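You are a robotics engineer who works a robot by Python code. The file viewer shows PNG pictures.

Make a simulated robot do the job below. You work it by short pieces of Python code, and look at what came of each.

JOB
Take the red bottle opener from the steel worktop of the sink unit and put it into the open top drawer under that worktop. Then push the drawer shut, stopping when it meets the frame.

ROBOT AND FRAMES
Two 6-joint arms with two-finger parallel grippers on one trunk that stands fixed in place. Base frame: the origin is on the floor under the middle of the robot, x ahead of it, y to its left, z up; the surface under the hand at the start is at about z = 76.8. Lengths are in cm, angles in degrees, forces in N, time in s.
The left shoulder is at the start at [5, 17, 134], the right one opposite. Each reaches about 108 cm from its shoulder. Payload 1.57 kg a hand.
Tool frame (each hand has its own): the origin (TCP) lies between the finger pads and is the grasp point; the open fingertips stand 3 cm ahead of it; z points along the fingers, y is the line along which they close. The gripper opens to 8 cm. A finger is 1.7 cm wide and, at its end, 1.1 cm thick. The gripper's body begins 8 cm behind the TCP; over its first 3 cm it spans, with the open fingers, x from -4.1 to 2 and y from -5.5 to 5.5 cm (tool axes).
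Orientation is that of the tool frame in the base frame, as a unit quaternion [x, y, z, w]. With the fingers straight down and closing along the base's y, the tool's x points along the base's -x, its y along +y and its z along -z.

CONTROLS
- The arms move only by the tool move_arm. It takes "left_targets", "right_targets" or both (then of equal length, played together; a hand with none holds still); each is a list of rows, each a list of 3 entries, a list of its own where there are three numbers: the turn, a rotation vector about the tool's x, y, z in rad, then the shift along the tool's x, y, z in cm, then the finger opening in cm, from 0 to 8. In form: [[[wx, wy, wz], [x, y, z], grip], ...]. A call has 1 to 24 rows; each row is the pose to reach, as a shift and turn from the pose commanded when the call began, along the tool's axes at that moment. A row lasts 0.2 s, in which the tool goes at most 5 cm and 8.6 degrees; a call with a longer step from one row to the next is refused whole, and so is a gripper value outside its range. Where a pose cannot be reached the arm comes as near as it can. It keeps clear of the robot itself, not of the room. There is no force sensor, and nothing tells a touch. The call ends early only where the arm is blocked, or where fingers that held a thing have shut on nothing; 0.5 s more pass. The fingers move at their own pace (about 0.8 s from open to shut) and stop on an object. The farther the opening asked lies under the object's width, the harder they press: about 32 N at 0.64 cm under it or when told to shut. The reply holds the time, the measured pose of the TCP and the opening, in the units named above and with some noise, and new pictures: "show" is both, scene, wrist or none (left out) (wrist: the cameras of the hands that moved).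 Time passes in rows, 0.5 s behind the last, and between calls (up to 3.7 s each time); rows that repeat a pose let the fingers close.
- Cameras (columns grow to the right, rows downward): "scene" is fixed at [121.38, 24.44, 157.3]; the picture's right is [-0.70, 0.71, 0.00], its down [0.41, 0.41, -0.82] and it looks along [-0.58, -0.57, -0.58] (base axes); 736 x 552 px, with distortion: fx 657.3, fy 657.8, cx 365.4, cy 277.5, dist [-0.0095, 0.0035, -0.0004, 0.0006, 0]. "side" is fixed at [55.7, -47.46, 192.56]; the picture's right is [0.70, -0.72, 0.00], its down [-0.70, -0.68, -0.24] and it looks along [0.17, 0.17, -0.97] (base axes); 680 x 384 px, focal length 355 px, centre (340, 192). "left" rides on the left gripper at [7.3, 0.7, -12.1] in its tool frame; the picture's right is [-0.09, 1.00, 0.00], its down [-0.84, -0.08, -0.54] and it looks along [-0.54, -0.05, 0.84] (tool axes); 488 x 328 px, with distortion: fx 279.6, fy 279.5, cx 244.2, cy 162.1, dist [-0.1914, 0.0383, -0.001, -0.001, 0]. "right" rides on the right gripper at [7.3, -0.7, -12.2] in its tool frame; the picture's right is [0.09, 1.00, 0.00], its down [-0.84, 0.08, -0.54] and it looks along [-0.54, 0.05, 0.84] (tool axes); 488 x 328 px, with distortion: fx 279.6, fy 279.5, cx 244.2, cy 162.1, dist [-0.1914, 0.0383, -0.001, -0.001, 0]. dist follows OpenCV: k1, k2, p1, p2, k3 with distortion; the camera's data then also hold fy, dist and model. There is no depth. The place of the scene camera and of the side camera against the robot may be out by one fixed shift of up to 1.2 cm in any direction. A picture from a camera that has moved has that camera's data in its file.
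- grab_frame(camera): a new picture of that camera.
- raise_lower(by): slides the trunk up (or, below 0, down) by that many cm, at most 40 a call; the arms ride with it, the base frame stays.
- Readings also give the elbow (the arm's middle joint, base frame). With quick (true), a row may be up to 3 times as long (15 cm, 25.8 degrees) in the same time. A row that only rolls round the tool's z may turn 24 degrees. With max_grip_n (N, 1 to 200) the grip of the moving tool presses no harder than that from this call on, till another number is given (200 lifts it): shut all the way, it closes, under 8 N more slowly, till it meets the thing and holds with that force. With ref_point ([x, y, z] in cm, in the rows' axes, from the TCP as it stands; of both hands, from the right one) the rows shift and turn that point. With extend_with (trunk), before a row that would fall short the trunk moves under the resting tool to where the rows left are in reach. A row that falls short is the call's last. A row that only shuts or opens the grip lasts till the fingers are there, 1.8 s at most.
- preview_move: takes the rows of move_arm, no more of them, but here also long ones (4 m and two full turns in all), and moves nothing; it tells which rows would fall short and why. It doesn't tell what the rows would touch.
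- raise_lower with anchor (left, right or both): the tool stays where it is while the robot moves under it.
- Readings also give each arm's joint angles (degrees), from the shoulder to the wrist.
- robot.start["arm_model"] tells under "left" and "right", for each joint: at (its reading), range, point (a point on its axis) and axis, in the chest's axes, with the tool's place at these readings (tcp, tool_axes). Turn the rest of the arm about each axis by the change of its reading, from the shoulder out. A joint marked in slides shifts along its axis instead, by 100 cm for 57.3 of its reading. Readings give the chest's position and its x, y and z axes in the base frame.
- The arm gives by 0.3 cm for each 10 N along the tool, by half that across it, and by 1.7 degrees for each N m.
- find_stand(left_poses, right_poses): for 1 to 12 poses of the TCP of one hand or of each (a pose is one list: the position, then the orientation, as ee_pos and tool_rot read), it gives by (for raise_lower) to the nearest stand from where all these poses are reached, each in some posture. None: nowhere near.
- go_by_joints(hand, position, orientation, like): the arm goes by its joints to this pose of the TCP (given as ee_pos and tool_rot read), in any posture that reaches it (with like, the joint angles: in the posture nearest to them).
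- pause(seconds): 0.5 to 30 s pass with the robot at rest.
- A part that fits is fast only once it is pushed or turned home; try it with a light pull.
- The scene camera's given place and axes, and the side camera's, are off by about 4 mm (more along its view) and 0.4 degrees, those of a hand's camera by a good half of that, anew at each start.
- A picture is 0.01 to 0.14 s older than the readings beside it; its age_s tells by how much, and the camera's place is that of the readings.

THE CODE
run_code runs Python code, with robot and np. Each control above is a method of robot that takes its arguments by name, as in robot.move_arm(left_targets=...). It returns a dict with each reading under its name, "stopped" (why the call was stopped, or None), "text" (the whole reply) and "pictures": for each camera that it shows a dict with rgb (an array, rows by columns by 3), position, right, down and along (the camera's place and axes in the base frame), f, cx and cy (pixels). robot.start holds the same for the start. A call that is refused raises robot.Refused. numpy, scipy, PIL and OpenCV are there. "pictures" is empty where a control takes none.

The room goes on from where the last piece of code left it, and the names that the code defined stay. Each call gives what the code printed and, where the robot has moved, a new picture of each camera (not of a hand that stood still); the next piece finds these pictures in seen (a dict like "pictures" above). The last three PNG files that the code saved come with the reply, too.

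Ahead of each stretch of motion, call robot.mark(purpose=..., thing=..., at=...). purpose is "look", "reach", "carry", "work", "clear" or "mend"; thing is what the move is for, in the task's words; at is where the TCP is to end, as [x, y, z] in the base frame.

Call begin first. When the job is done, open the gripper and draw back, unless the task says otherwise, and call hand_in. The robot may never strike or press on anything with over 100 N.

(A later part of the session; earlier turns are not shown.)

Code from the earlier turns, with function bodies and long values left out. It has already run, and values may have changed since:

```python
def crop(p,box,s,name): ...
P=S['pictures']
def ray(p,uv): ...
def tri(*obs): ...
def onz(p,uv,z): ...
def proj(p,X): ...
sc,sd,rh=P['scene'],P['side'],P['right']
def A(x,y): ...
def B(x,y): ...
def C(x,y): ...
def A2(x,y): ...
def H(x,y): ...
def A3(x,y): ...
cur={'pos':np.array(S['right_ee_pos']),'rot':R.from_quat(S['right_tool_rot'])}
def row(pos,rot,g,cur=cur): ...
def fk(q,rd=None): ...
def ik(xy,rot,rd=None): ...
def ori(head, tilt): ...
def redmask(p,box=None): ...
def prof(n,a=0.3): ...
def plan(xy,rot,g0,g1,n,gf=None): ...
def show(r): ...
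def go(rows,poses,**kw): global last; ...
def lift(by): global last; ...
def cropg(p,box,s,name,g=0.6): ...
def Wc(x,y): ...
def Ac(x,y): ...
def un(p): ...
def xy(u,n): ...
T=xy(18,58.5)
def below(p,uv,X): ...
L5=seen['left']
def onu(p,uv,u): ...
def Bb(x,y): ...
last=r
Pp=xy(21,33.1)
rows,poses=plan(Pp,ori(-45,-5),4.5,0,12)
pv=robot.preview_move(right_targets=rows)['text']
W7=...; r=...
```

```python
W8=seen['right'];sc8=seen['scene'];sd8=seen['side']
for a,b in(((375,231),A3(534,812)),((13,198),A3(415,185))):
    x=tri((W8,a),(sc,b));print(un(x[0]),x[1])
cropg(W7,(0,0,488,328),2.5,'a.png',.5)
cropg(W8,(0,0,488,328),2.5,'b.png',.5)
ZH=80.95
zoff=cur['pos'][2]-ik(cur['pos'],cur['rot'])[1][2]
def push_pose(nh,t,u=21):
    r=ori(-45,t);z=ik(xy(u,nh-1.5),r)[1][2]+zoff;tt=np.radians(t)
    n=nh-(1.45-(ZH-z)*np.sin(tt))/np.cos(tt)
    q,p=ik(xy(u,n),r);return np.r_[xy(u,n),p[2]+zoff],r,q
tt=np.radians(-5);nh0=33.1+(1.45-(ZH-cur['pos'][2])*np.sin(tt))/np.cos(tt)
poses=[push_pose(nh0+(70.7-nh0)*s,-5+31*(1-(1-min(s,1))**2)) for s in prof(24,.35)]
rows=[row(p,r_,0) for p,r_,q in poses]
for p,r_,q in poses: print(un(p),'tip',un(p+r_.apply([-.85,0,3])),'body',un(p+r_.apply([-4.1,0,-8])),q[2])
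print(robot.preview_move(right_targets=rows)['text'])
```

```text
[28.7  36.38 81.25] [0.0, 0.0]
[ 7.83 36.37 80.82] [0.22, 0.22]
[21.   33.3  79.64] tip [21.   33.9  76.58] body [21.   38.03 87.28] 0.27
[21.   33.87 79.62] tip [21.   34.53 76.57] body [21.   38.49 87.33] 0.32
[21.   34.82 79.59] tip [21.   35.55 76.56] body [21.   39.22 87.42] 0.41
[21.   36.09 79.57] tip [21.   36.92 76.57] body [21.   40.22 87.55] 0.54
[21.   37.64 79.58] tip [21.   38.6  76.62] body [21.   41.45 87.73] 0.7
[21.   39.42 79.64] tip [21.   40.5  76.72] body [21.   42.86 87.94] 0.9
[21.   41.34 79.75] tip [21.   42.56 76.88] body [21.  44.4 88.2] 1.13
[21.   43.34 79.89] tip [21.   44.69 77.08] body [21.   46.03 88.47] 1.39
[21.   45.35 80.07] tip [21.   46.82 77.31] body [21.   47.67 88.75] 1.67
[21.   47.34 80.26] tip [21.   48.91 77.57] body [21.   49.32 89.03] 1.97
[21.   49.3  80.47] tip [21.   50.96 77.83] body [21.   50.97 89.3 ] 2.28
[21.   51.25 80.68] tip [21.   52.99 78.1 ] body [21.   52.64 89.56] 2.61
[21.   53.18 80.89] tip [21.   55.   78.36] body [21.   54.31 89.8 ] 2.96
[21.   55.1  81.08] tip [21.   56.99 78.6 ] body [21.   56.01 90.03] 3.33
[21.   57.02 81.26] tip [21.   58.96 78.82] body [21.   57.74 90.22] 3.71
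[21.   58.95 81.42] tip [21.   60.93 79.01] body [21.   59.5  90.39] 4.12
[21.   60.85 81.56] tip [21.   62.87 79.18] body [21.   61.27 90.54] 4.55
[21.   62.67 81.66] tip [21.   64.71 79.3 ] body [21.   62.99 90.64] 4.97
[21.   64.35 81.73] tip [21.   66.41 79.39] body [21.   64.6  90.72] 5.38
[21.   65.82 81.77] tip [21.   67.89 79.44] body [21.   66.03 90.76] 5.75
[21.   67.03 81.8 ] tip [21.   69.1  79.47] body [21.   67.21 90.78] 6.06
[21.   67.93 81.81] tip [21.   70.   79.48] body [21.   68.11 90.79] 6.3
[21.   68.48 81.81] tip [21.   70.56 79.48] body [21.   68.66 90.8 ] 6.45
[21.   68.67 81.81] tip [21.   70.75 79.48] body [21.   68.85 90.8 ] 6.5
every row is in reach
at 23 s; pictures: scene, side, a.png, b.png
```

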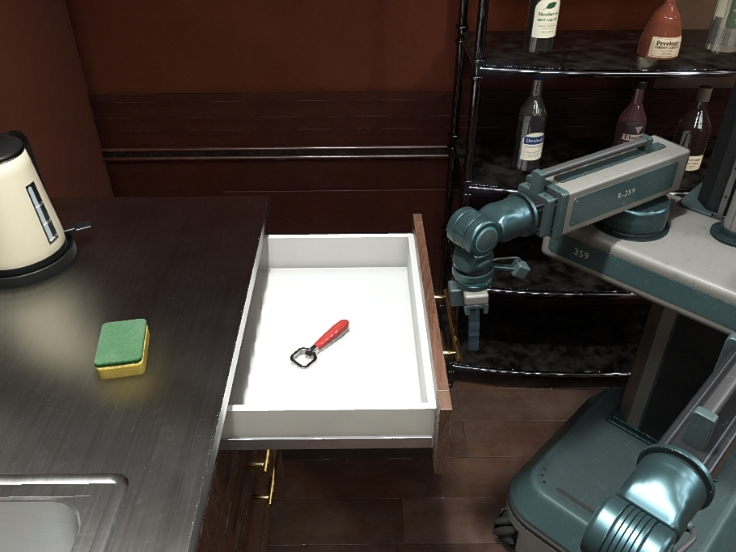

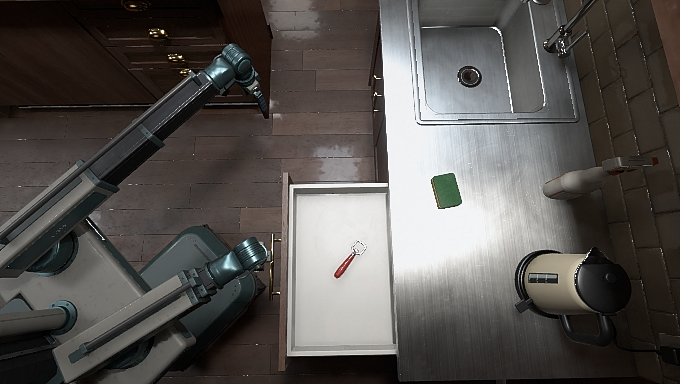

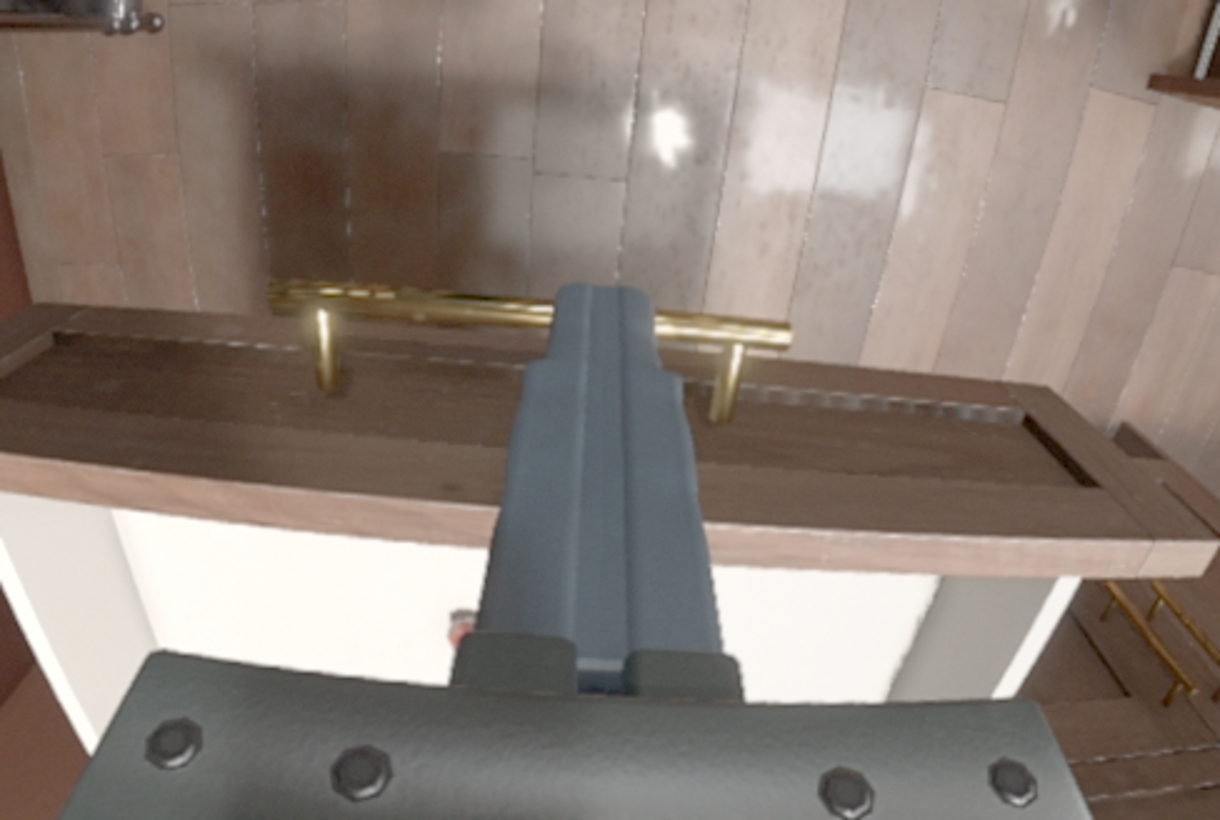

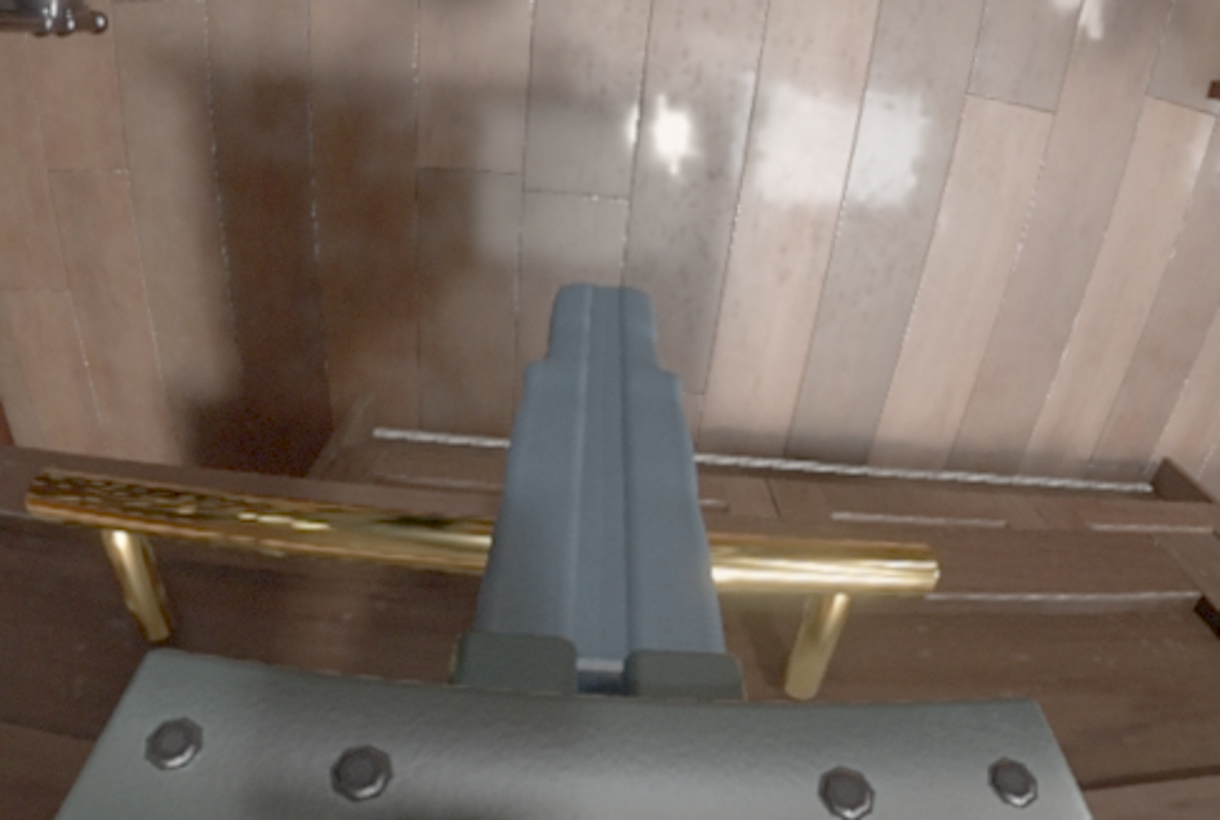

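```python
hz=[tri((W8,H(*a)),(W7,H(*b)))[0] for a,b in(((936,567),(791,335)),((29,495),(270,296)))]
print([un(h) for h in hz])
if all(abs(h[2]-ZH)<.6 for h in hz):
    robot.mark(purpose='work',thing='open top drawer',at=[float(v) for v in push_pose(72.1,26)[0]])
    r=go(rows,poses);print(un(r['right_ee_pos']),un(cur['pos']))
```

```text
[array([28.42, 36.06, 81.28]), array([ 8.31, 36.  , 81.58])]
at 23 s; pictures: none, as the robot has not moved
```

```python
robot.mark(purpose='work',thing='open top drawer',at=[float(v) for v in push_pose(72.1,26)[0]])
r=go(rows,poses);print(un(r['right_ee_pos']),un(cur['pos']))
```

```text
{'stopped': None, 'time': 28.7, 'right_ee_pos': [68.41, -50.47, 81.66], 'right_tool_rot': [0.372, 0.901, -0.086, 0.204], 'right_gripper_width': 0.01, 'right_joint angles': [25.3, 0.0, 6.4, 6.4, -9.5, -65.9, 21.7], 'chest position': [0.2, -0.08, 101.71]}
aim [ 68.41 -50.71  81.81] [ 0.373  0.9   -0.086  0.208]
[21.17 68.5  81.66] [21.   68.67 81.81]
at 29 s; pictures: scene, right, side
```

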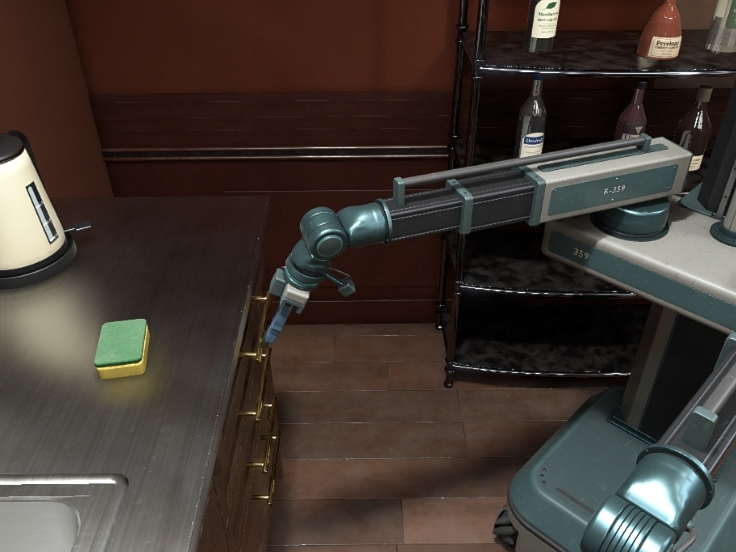

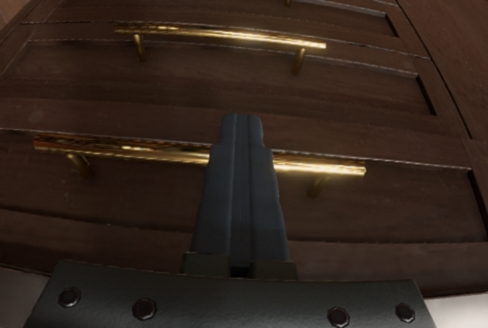

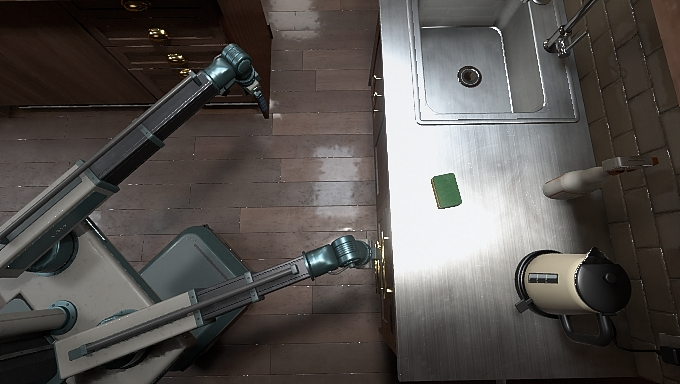

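```python
def avg(cam,n=8):
    ps=[robot.grab_frame(camera=cam)['pictures'][cam] for i in range(n)]
    p=dict(ps[-1]);p['rgb']=np.mean([q['rgb'] for q in ps],0);return p
W9=avg('right',4);sc9=avg('scene',4);sd9=seen['side']
cropg(sc9,(215,270,305,430),8,'a.png',.5)
cropg(W9,(0,0,488,328),2.5,'b.png',.45)
cropg(sd9,(350,160,420,370),6,'c.png',.5)
```

```text
at 29 s; pictures: a.png, b.png, c.png
```

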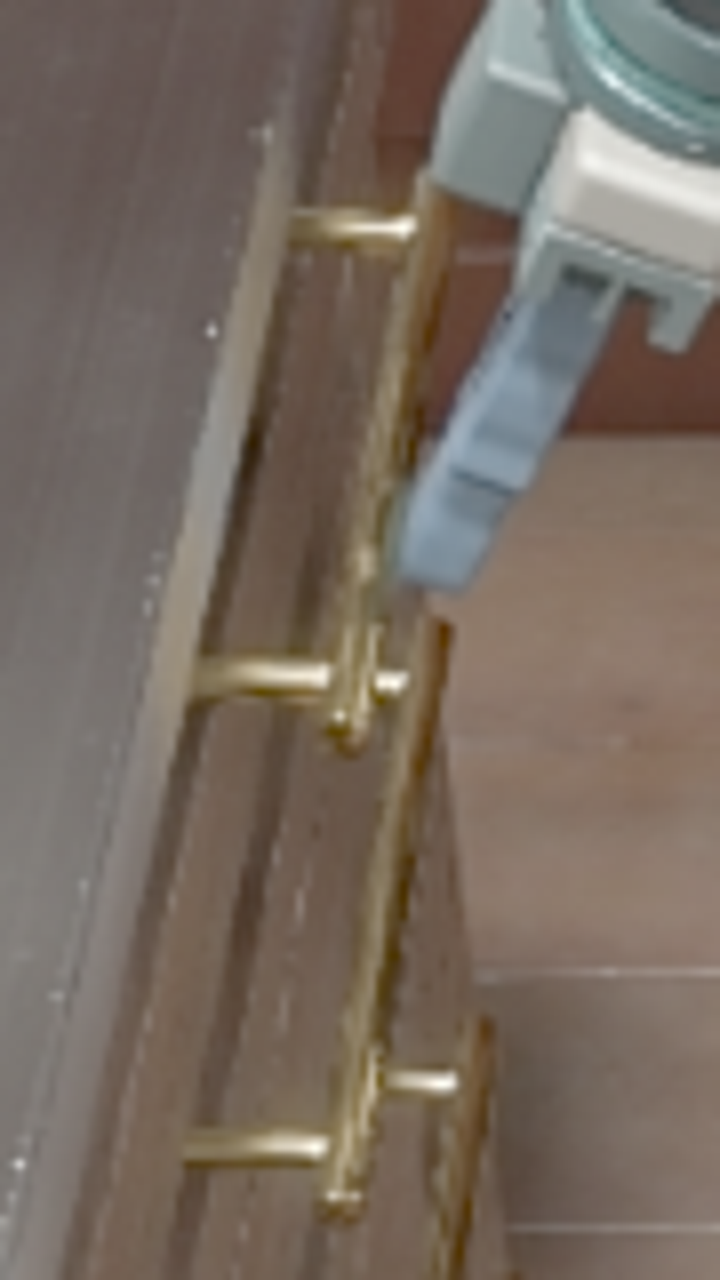

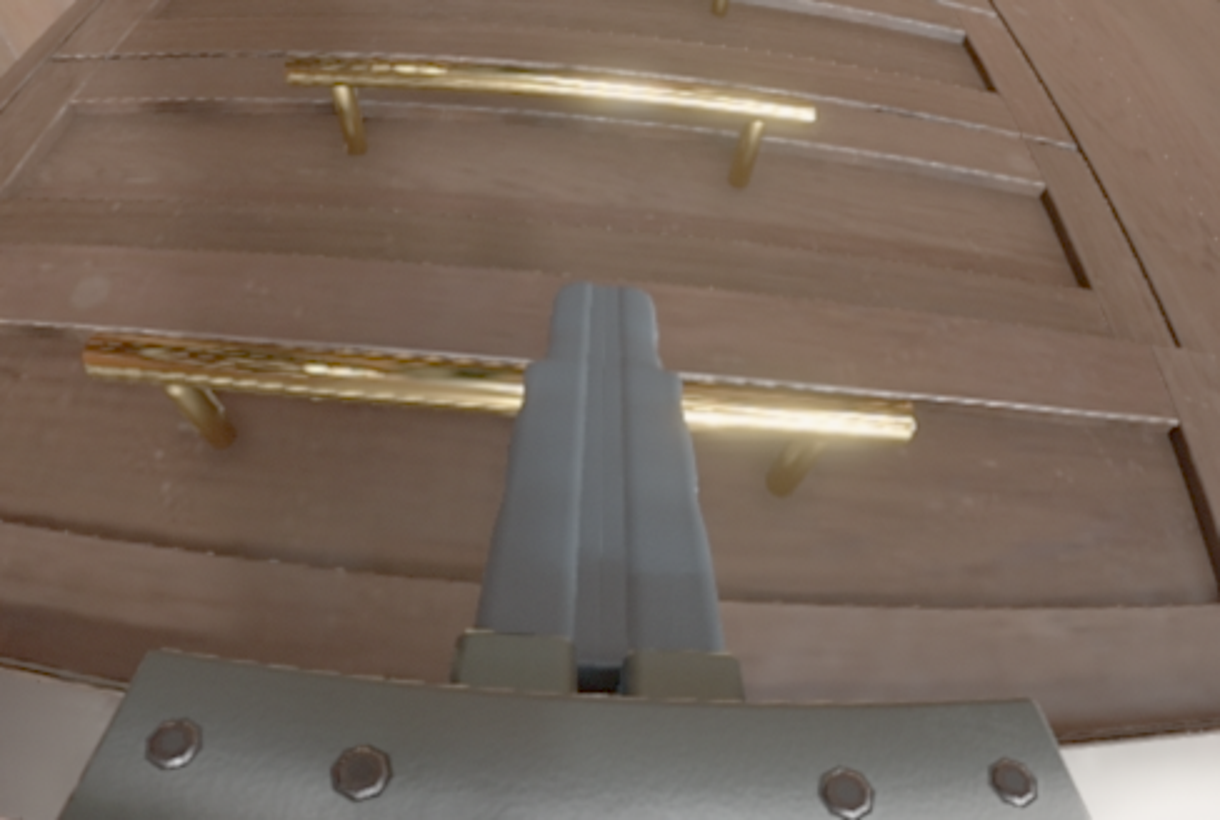

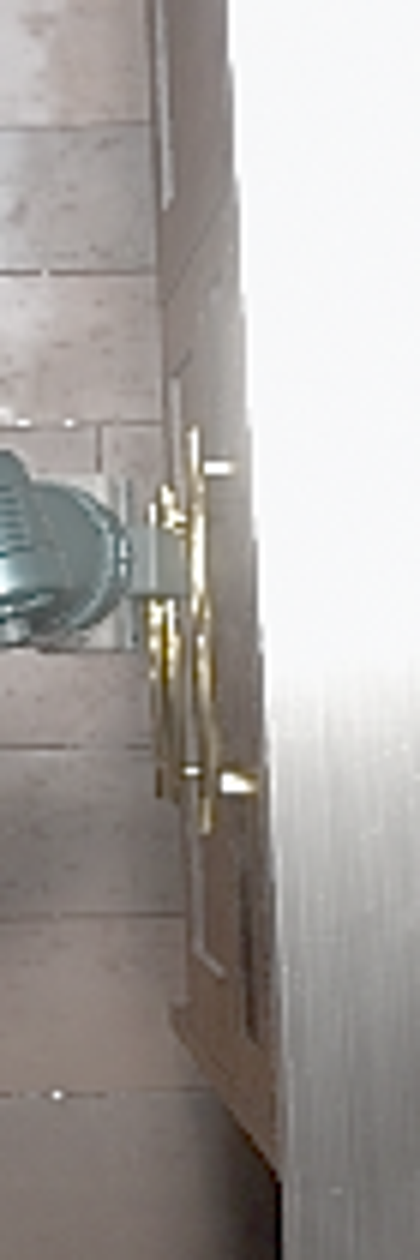

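```python
def E(x,y): return (215+x/8-.5,270+y/8-.5)
print('near',[onu(sc9,a,28.4) for a in(E(347,735),E(342,1205),Bb(598,368),Bb(625,598))])
print('far',[onu(sc9,a,8.2) for a in(E(440,185),E(438,628),E(484,1025))])
for a,b in((E(347,735),H(912,423)),(E(440,185),H(85,355)),(E(342,1205),H(815,112)),(E(438,628),H(287,71))):
    x=tri((sc9,a),(W9,b));print(un(x[0]),x[1])
```

```text
near [array([28.4 , 70.59, 80.86]), array([28.4 , 72.09, 66.35]), array([28.4 , 72.01, 51.56]), array([28.4 , 72.15, 41.05])]
far [array([ 8.2 , 70.87, 80.41]), array([ 8.2 , 72.14, 66.04]), array([ 8.2 , 72.11, 51.46])]
[28.69 70.44 80.97] [0.15, 0.15]
[ 7.74 70.91 80.36] [0.24, 0.24]
[28.58 71.91 66.41] [0.18, 0.18]
[ 8.12 72.15 65.95] [0.01, 0.01]
at 29 s; pictures: none, as the robot has not moved
```

```python
poses=[push_pose(70.7+1.65*s,26) for s in prof(5,.4)]
rows=[row(p,r_,0) for p,r_,q in poses]
pv=robot.preview_move(right_targets=rows)['text'];print(pv)
if pv.startswith('every row'):
    r=go(rows,poses);print(un(r['right_ee_pos']),un(cur['pos']))
W10=avg('right',3);sc10=avg('scene',3)
cropg(sc10,(215,270,305,430),8,'a.png',.5)
cropg(W10,(0,0,488,328),2.5,'b.png',.45)
```

```text
every row is in reach
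{'stopped': None, 'time': 30.1, 'right_ee_pos': [69.63, -51.7, 81.69], 'right_tool_rot': [0.372, 0.901, -0.086, 0.204], 'right_gripper_width': 0.01, 'right_joint angles': [25.8, 0.0, 6.9, 6.9, -9.3, -65.8, 21.1], 'chest position': [0.2, -0.08, 101.71]}
aim [ 69.58 -51.88  81.78] [ 0.373  0.9   -0.086  0.208]
[21.16 70.24 81.69] [21.   70.33 81.78]
at 30 s; pictures: scene, right, side, a.png, b.png
```

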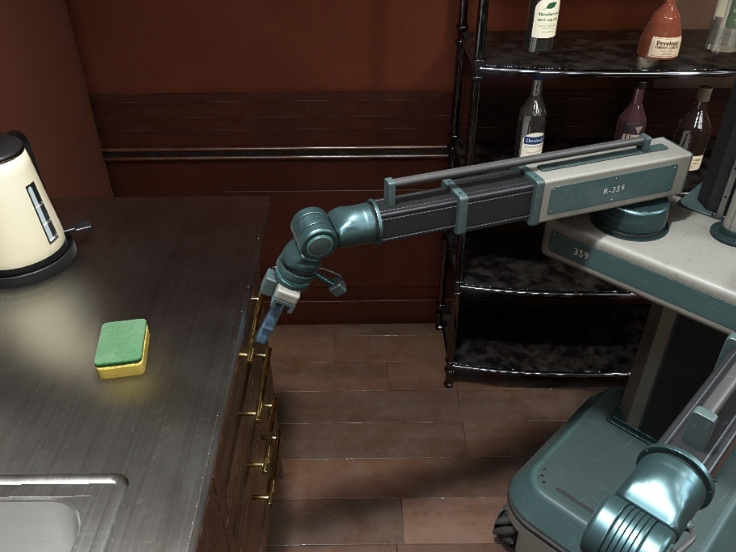

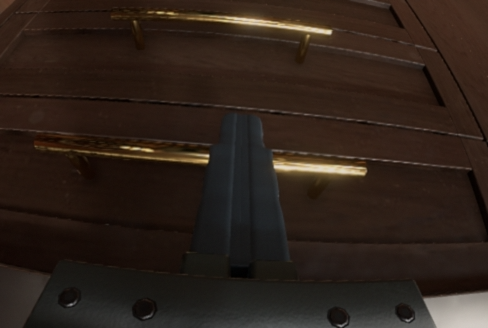

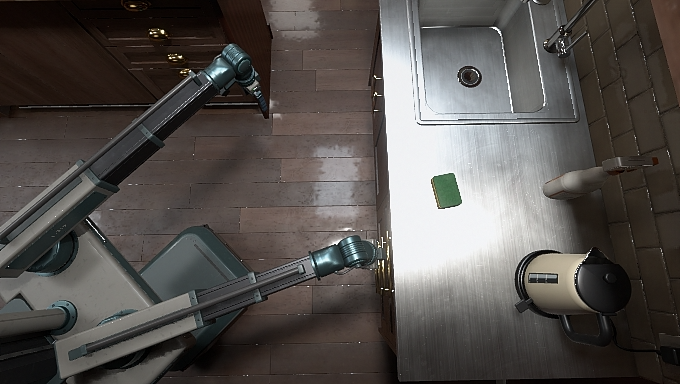

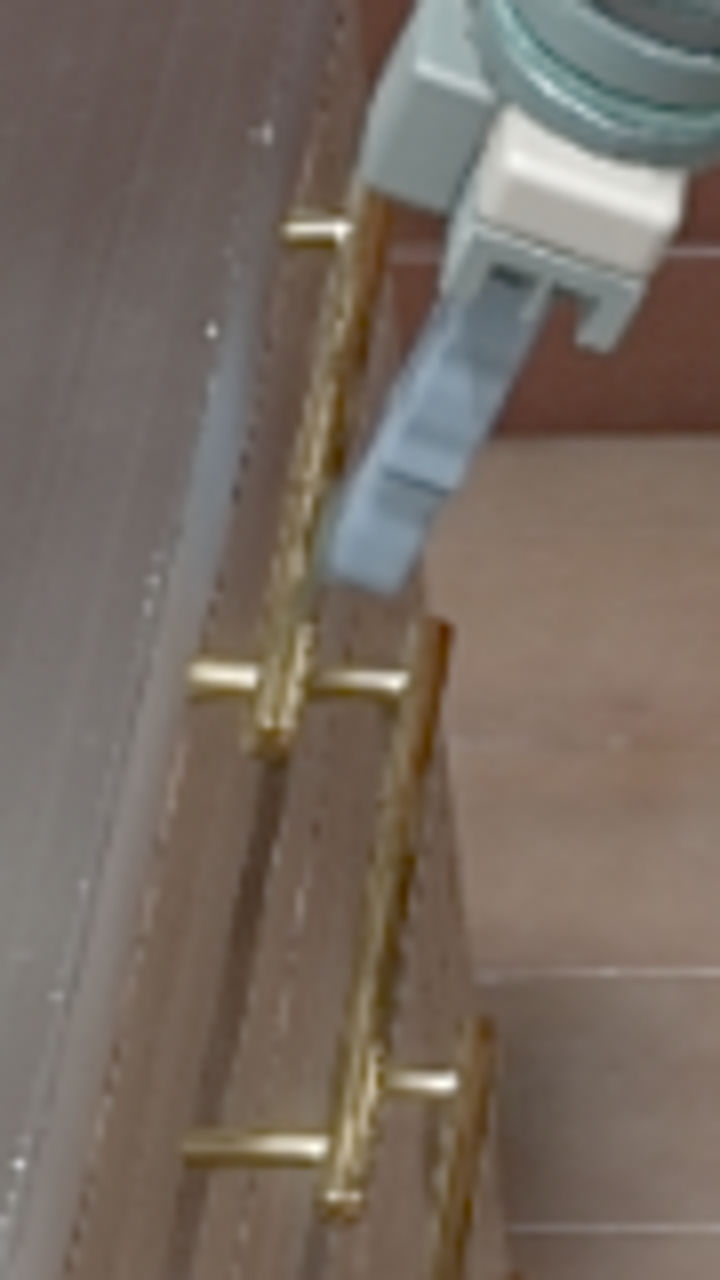

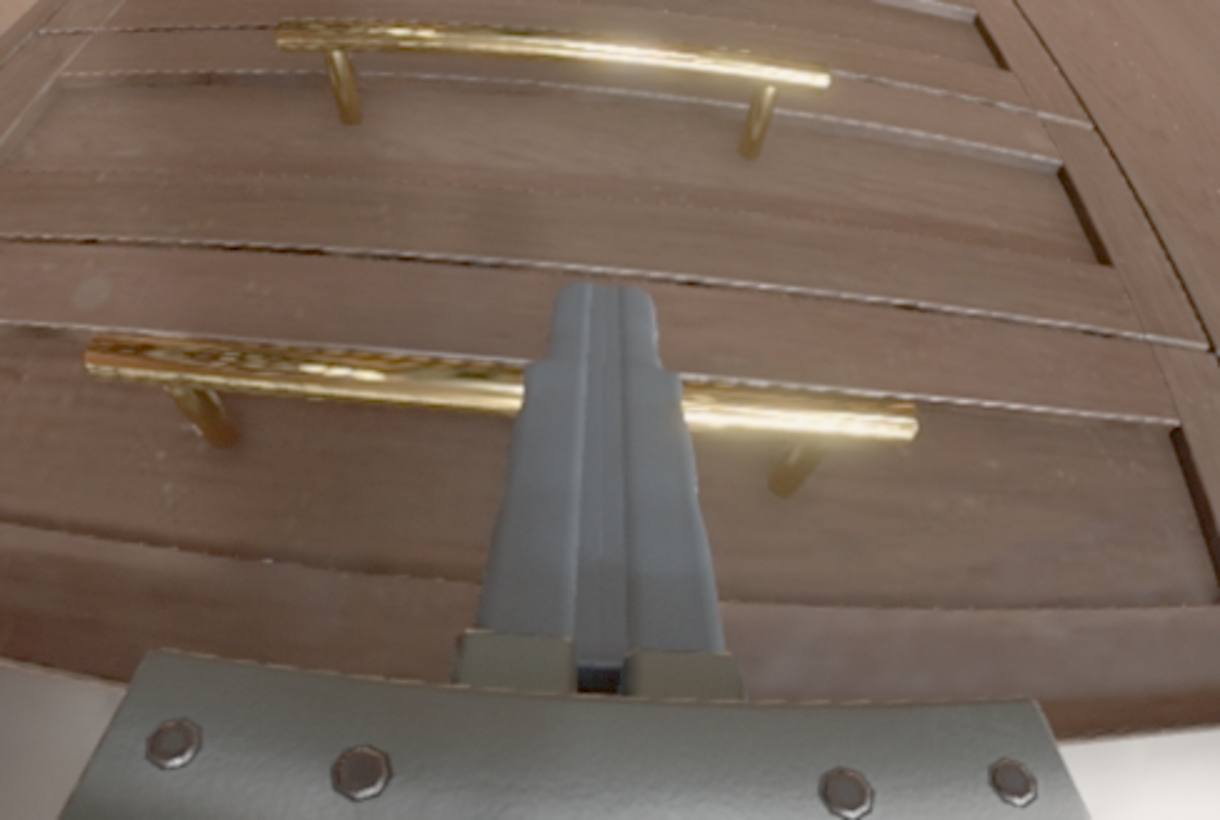

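```python
print('near',[onu(sc10,a,28.4) for a in(E(271,738),E(342,1205))])
print('far',[onu(sc10,a,8.2) for a in(E(377,180),E(438,628))])
print('wrist near',[onu(W10,a,28.6) for a in(H(916,424),H(829,78))])
print('wrist far',[onu(W10,a,8.1) for a in(H(87,356),H(277,34))])
print('recess corners',[onu(W10,a,43.8) for a in(H(1180,426),H(1113,265),H(1064,166),H(1008,69))])
cropg(W10,(400,40,488,200),7,'a.png',.45)
cropg(W10,(0,0,120,150),7,'b.png',.45)
cropg(sc10,(180,380,290,552),6,'c.png',.45)
```

```text
near [array([28.4 , 72.22, 80.78]), array([28.4 , 72.09, 66.35])]
far [array([ 8.2 , 72.4 , 80.58]), array([ 8.2 , 72.14, 66.04])]
wrist near [array([28.6 , 71.85, 80.92]), array([28.6 , 71.99, 66.01])]
wrist far [array([ 8.1 , 71.78, 80.97]), array([ 8.1 , 71.88, 66.22])]
recess corners [array([43.8 , 76.85, 76.83]), array([43.8 , 76.84, 68.41]), array([43.8 , 76.86, 61.56]), array([43.8 , 77.03, 52.43])]
at 30 s; pictures: a.png, b.png, c.png
```

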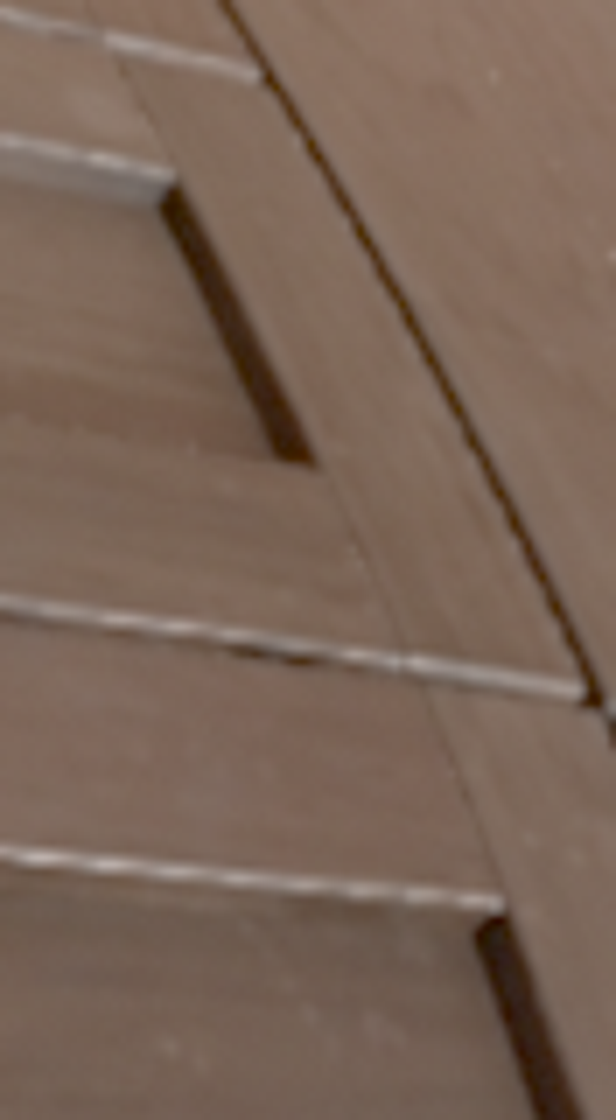

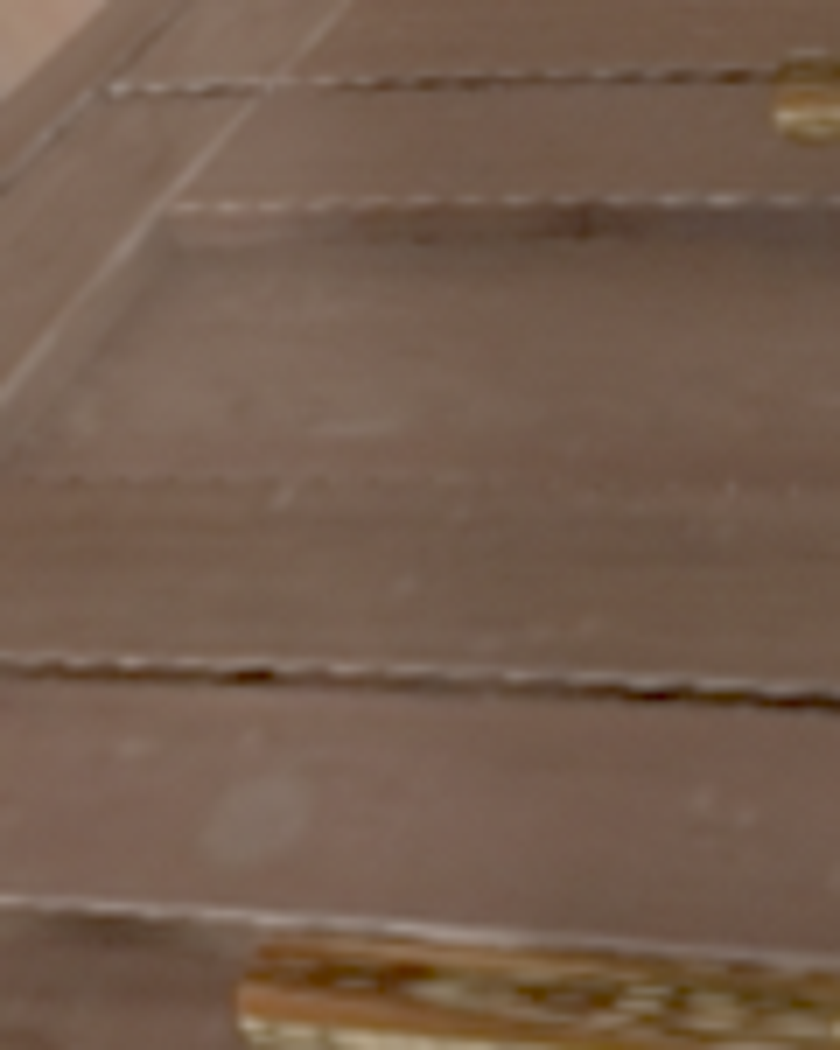

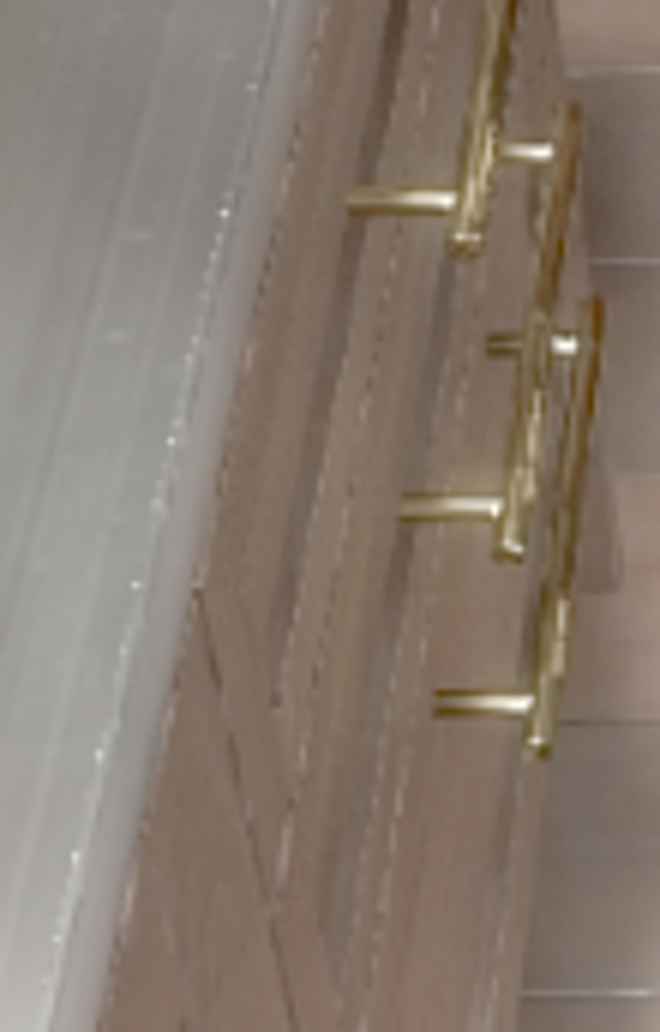

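```python
Q=xy(21,55)
rows,poses=plan(Q,ori(-45,26),0,8,8)
for i,rw in enumerate(rows): rw[2]=0.0 if i<2 else 8.0
pv=robot.preview_move(right_targets=rows)['text'];print(pv)
if pv.startswith('every row'):
    robot.mark(purpose='clear',thing='top drawer',at=[float(v) for v in poses[-1][0]])
    r=go(rows,poses)
W11=avg('right',3);sc11=avg('scene',3)
cropg(sc11,(215,270,305,430),8,'a.png',.5)
cropg(W11,(0,0,488,328),2.5,'b.png',.45)
```

```text
every row is in reach
{'stopped': None, 'time': 32.2, 'right_ee_pos': [58.67, -40.8, 81.74], 'right_tool_rot': [0.372, 0.901, -0.088, 0.205], 'right_gripper_width': 8.02, 'right_joint angles': [19.9, 0.0, 2.8, 2.8, -11.8, -66.9, 27.4], 'chest position': [0.18, -0.07, 101.71]}
aim [ 58.74 -41.04  81.78] [ 0.373  0.9   -0.086  0.208]
at 32 s; pictures: scene, right, side, a.png, b.png
```

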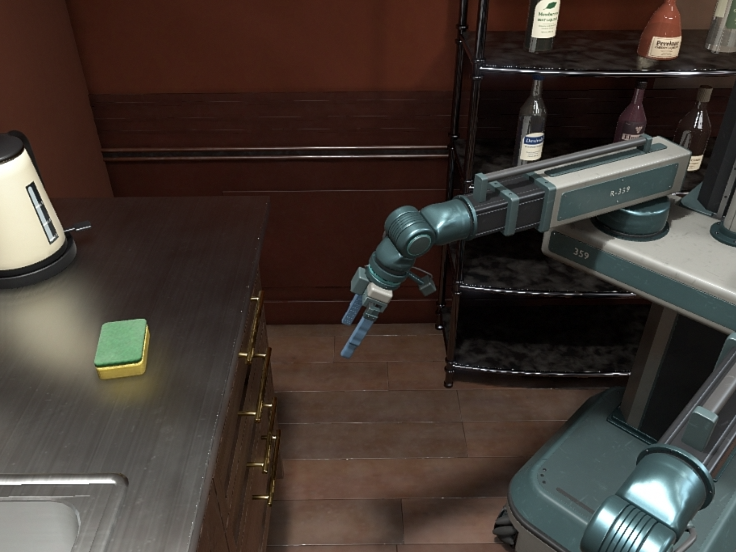

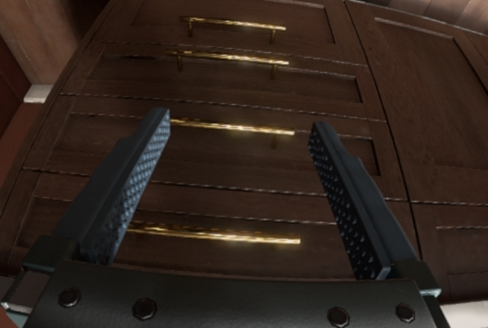

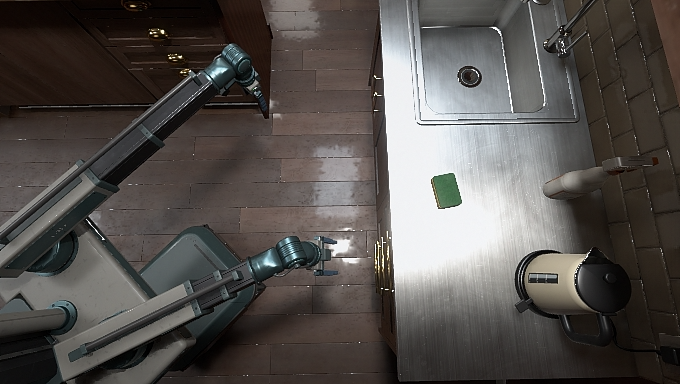

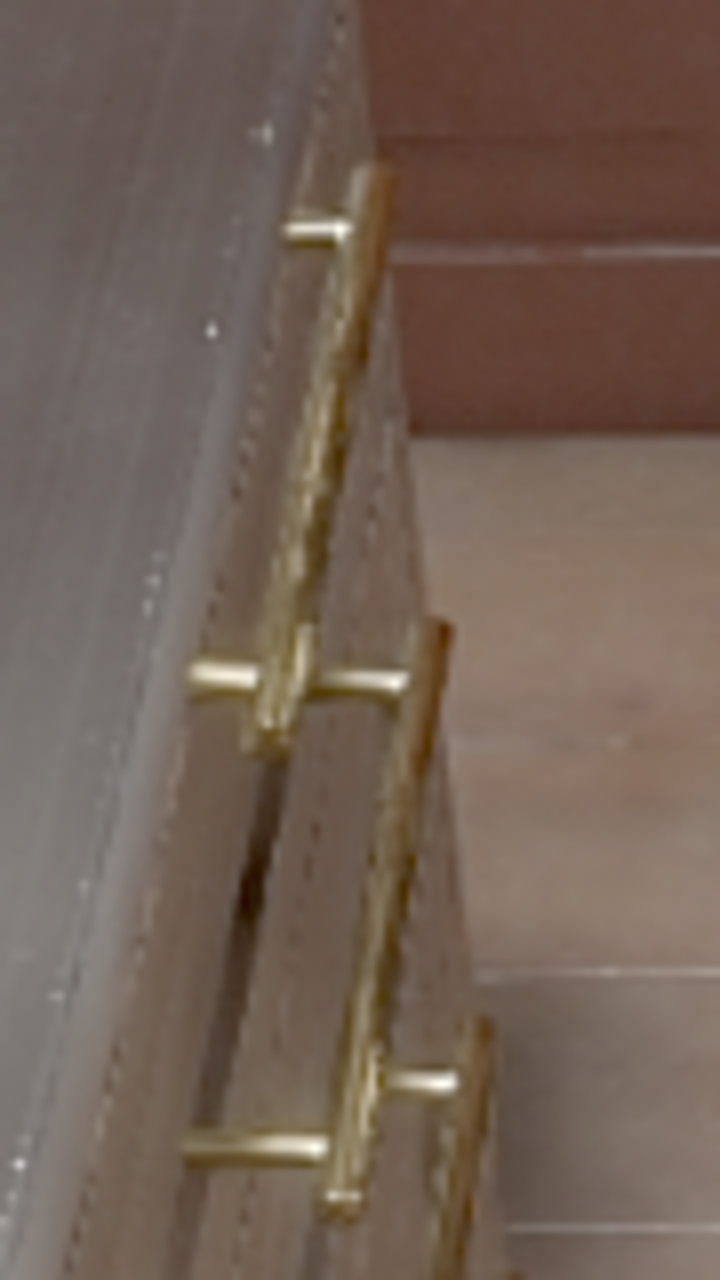

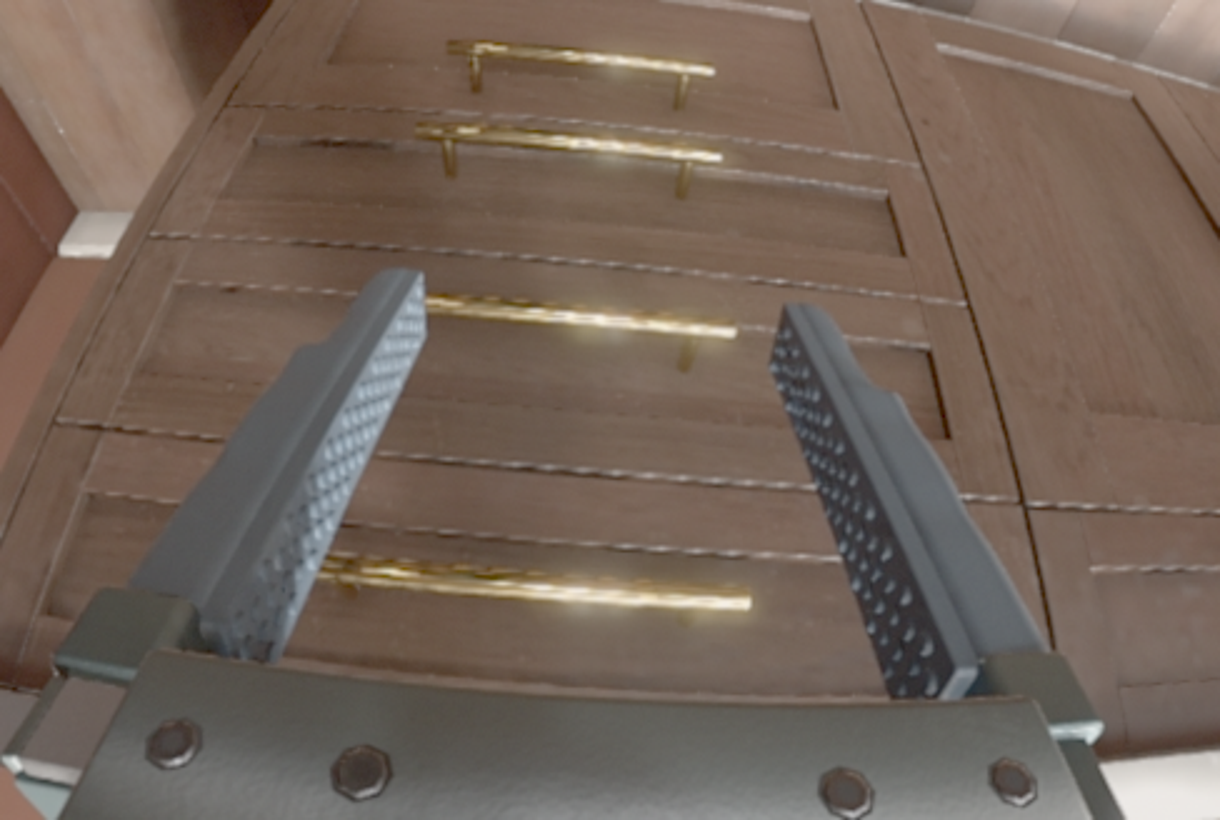

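Request:
hand_in()

```text
Handed in.
```

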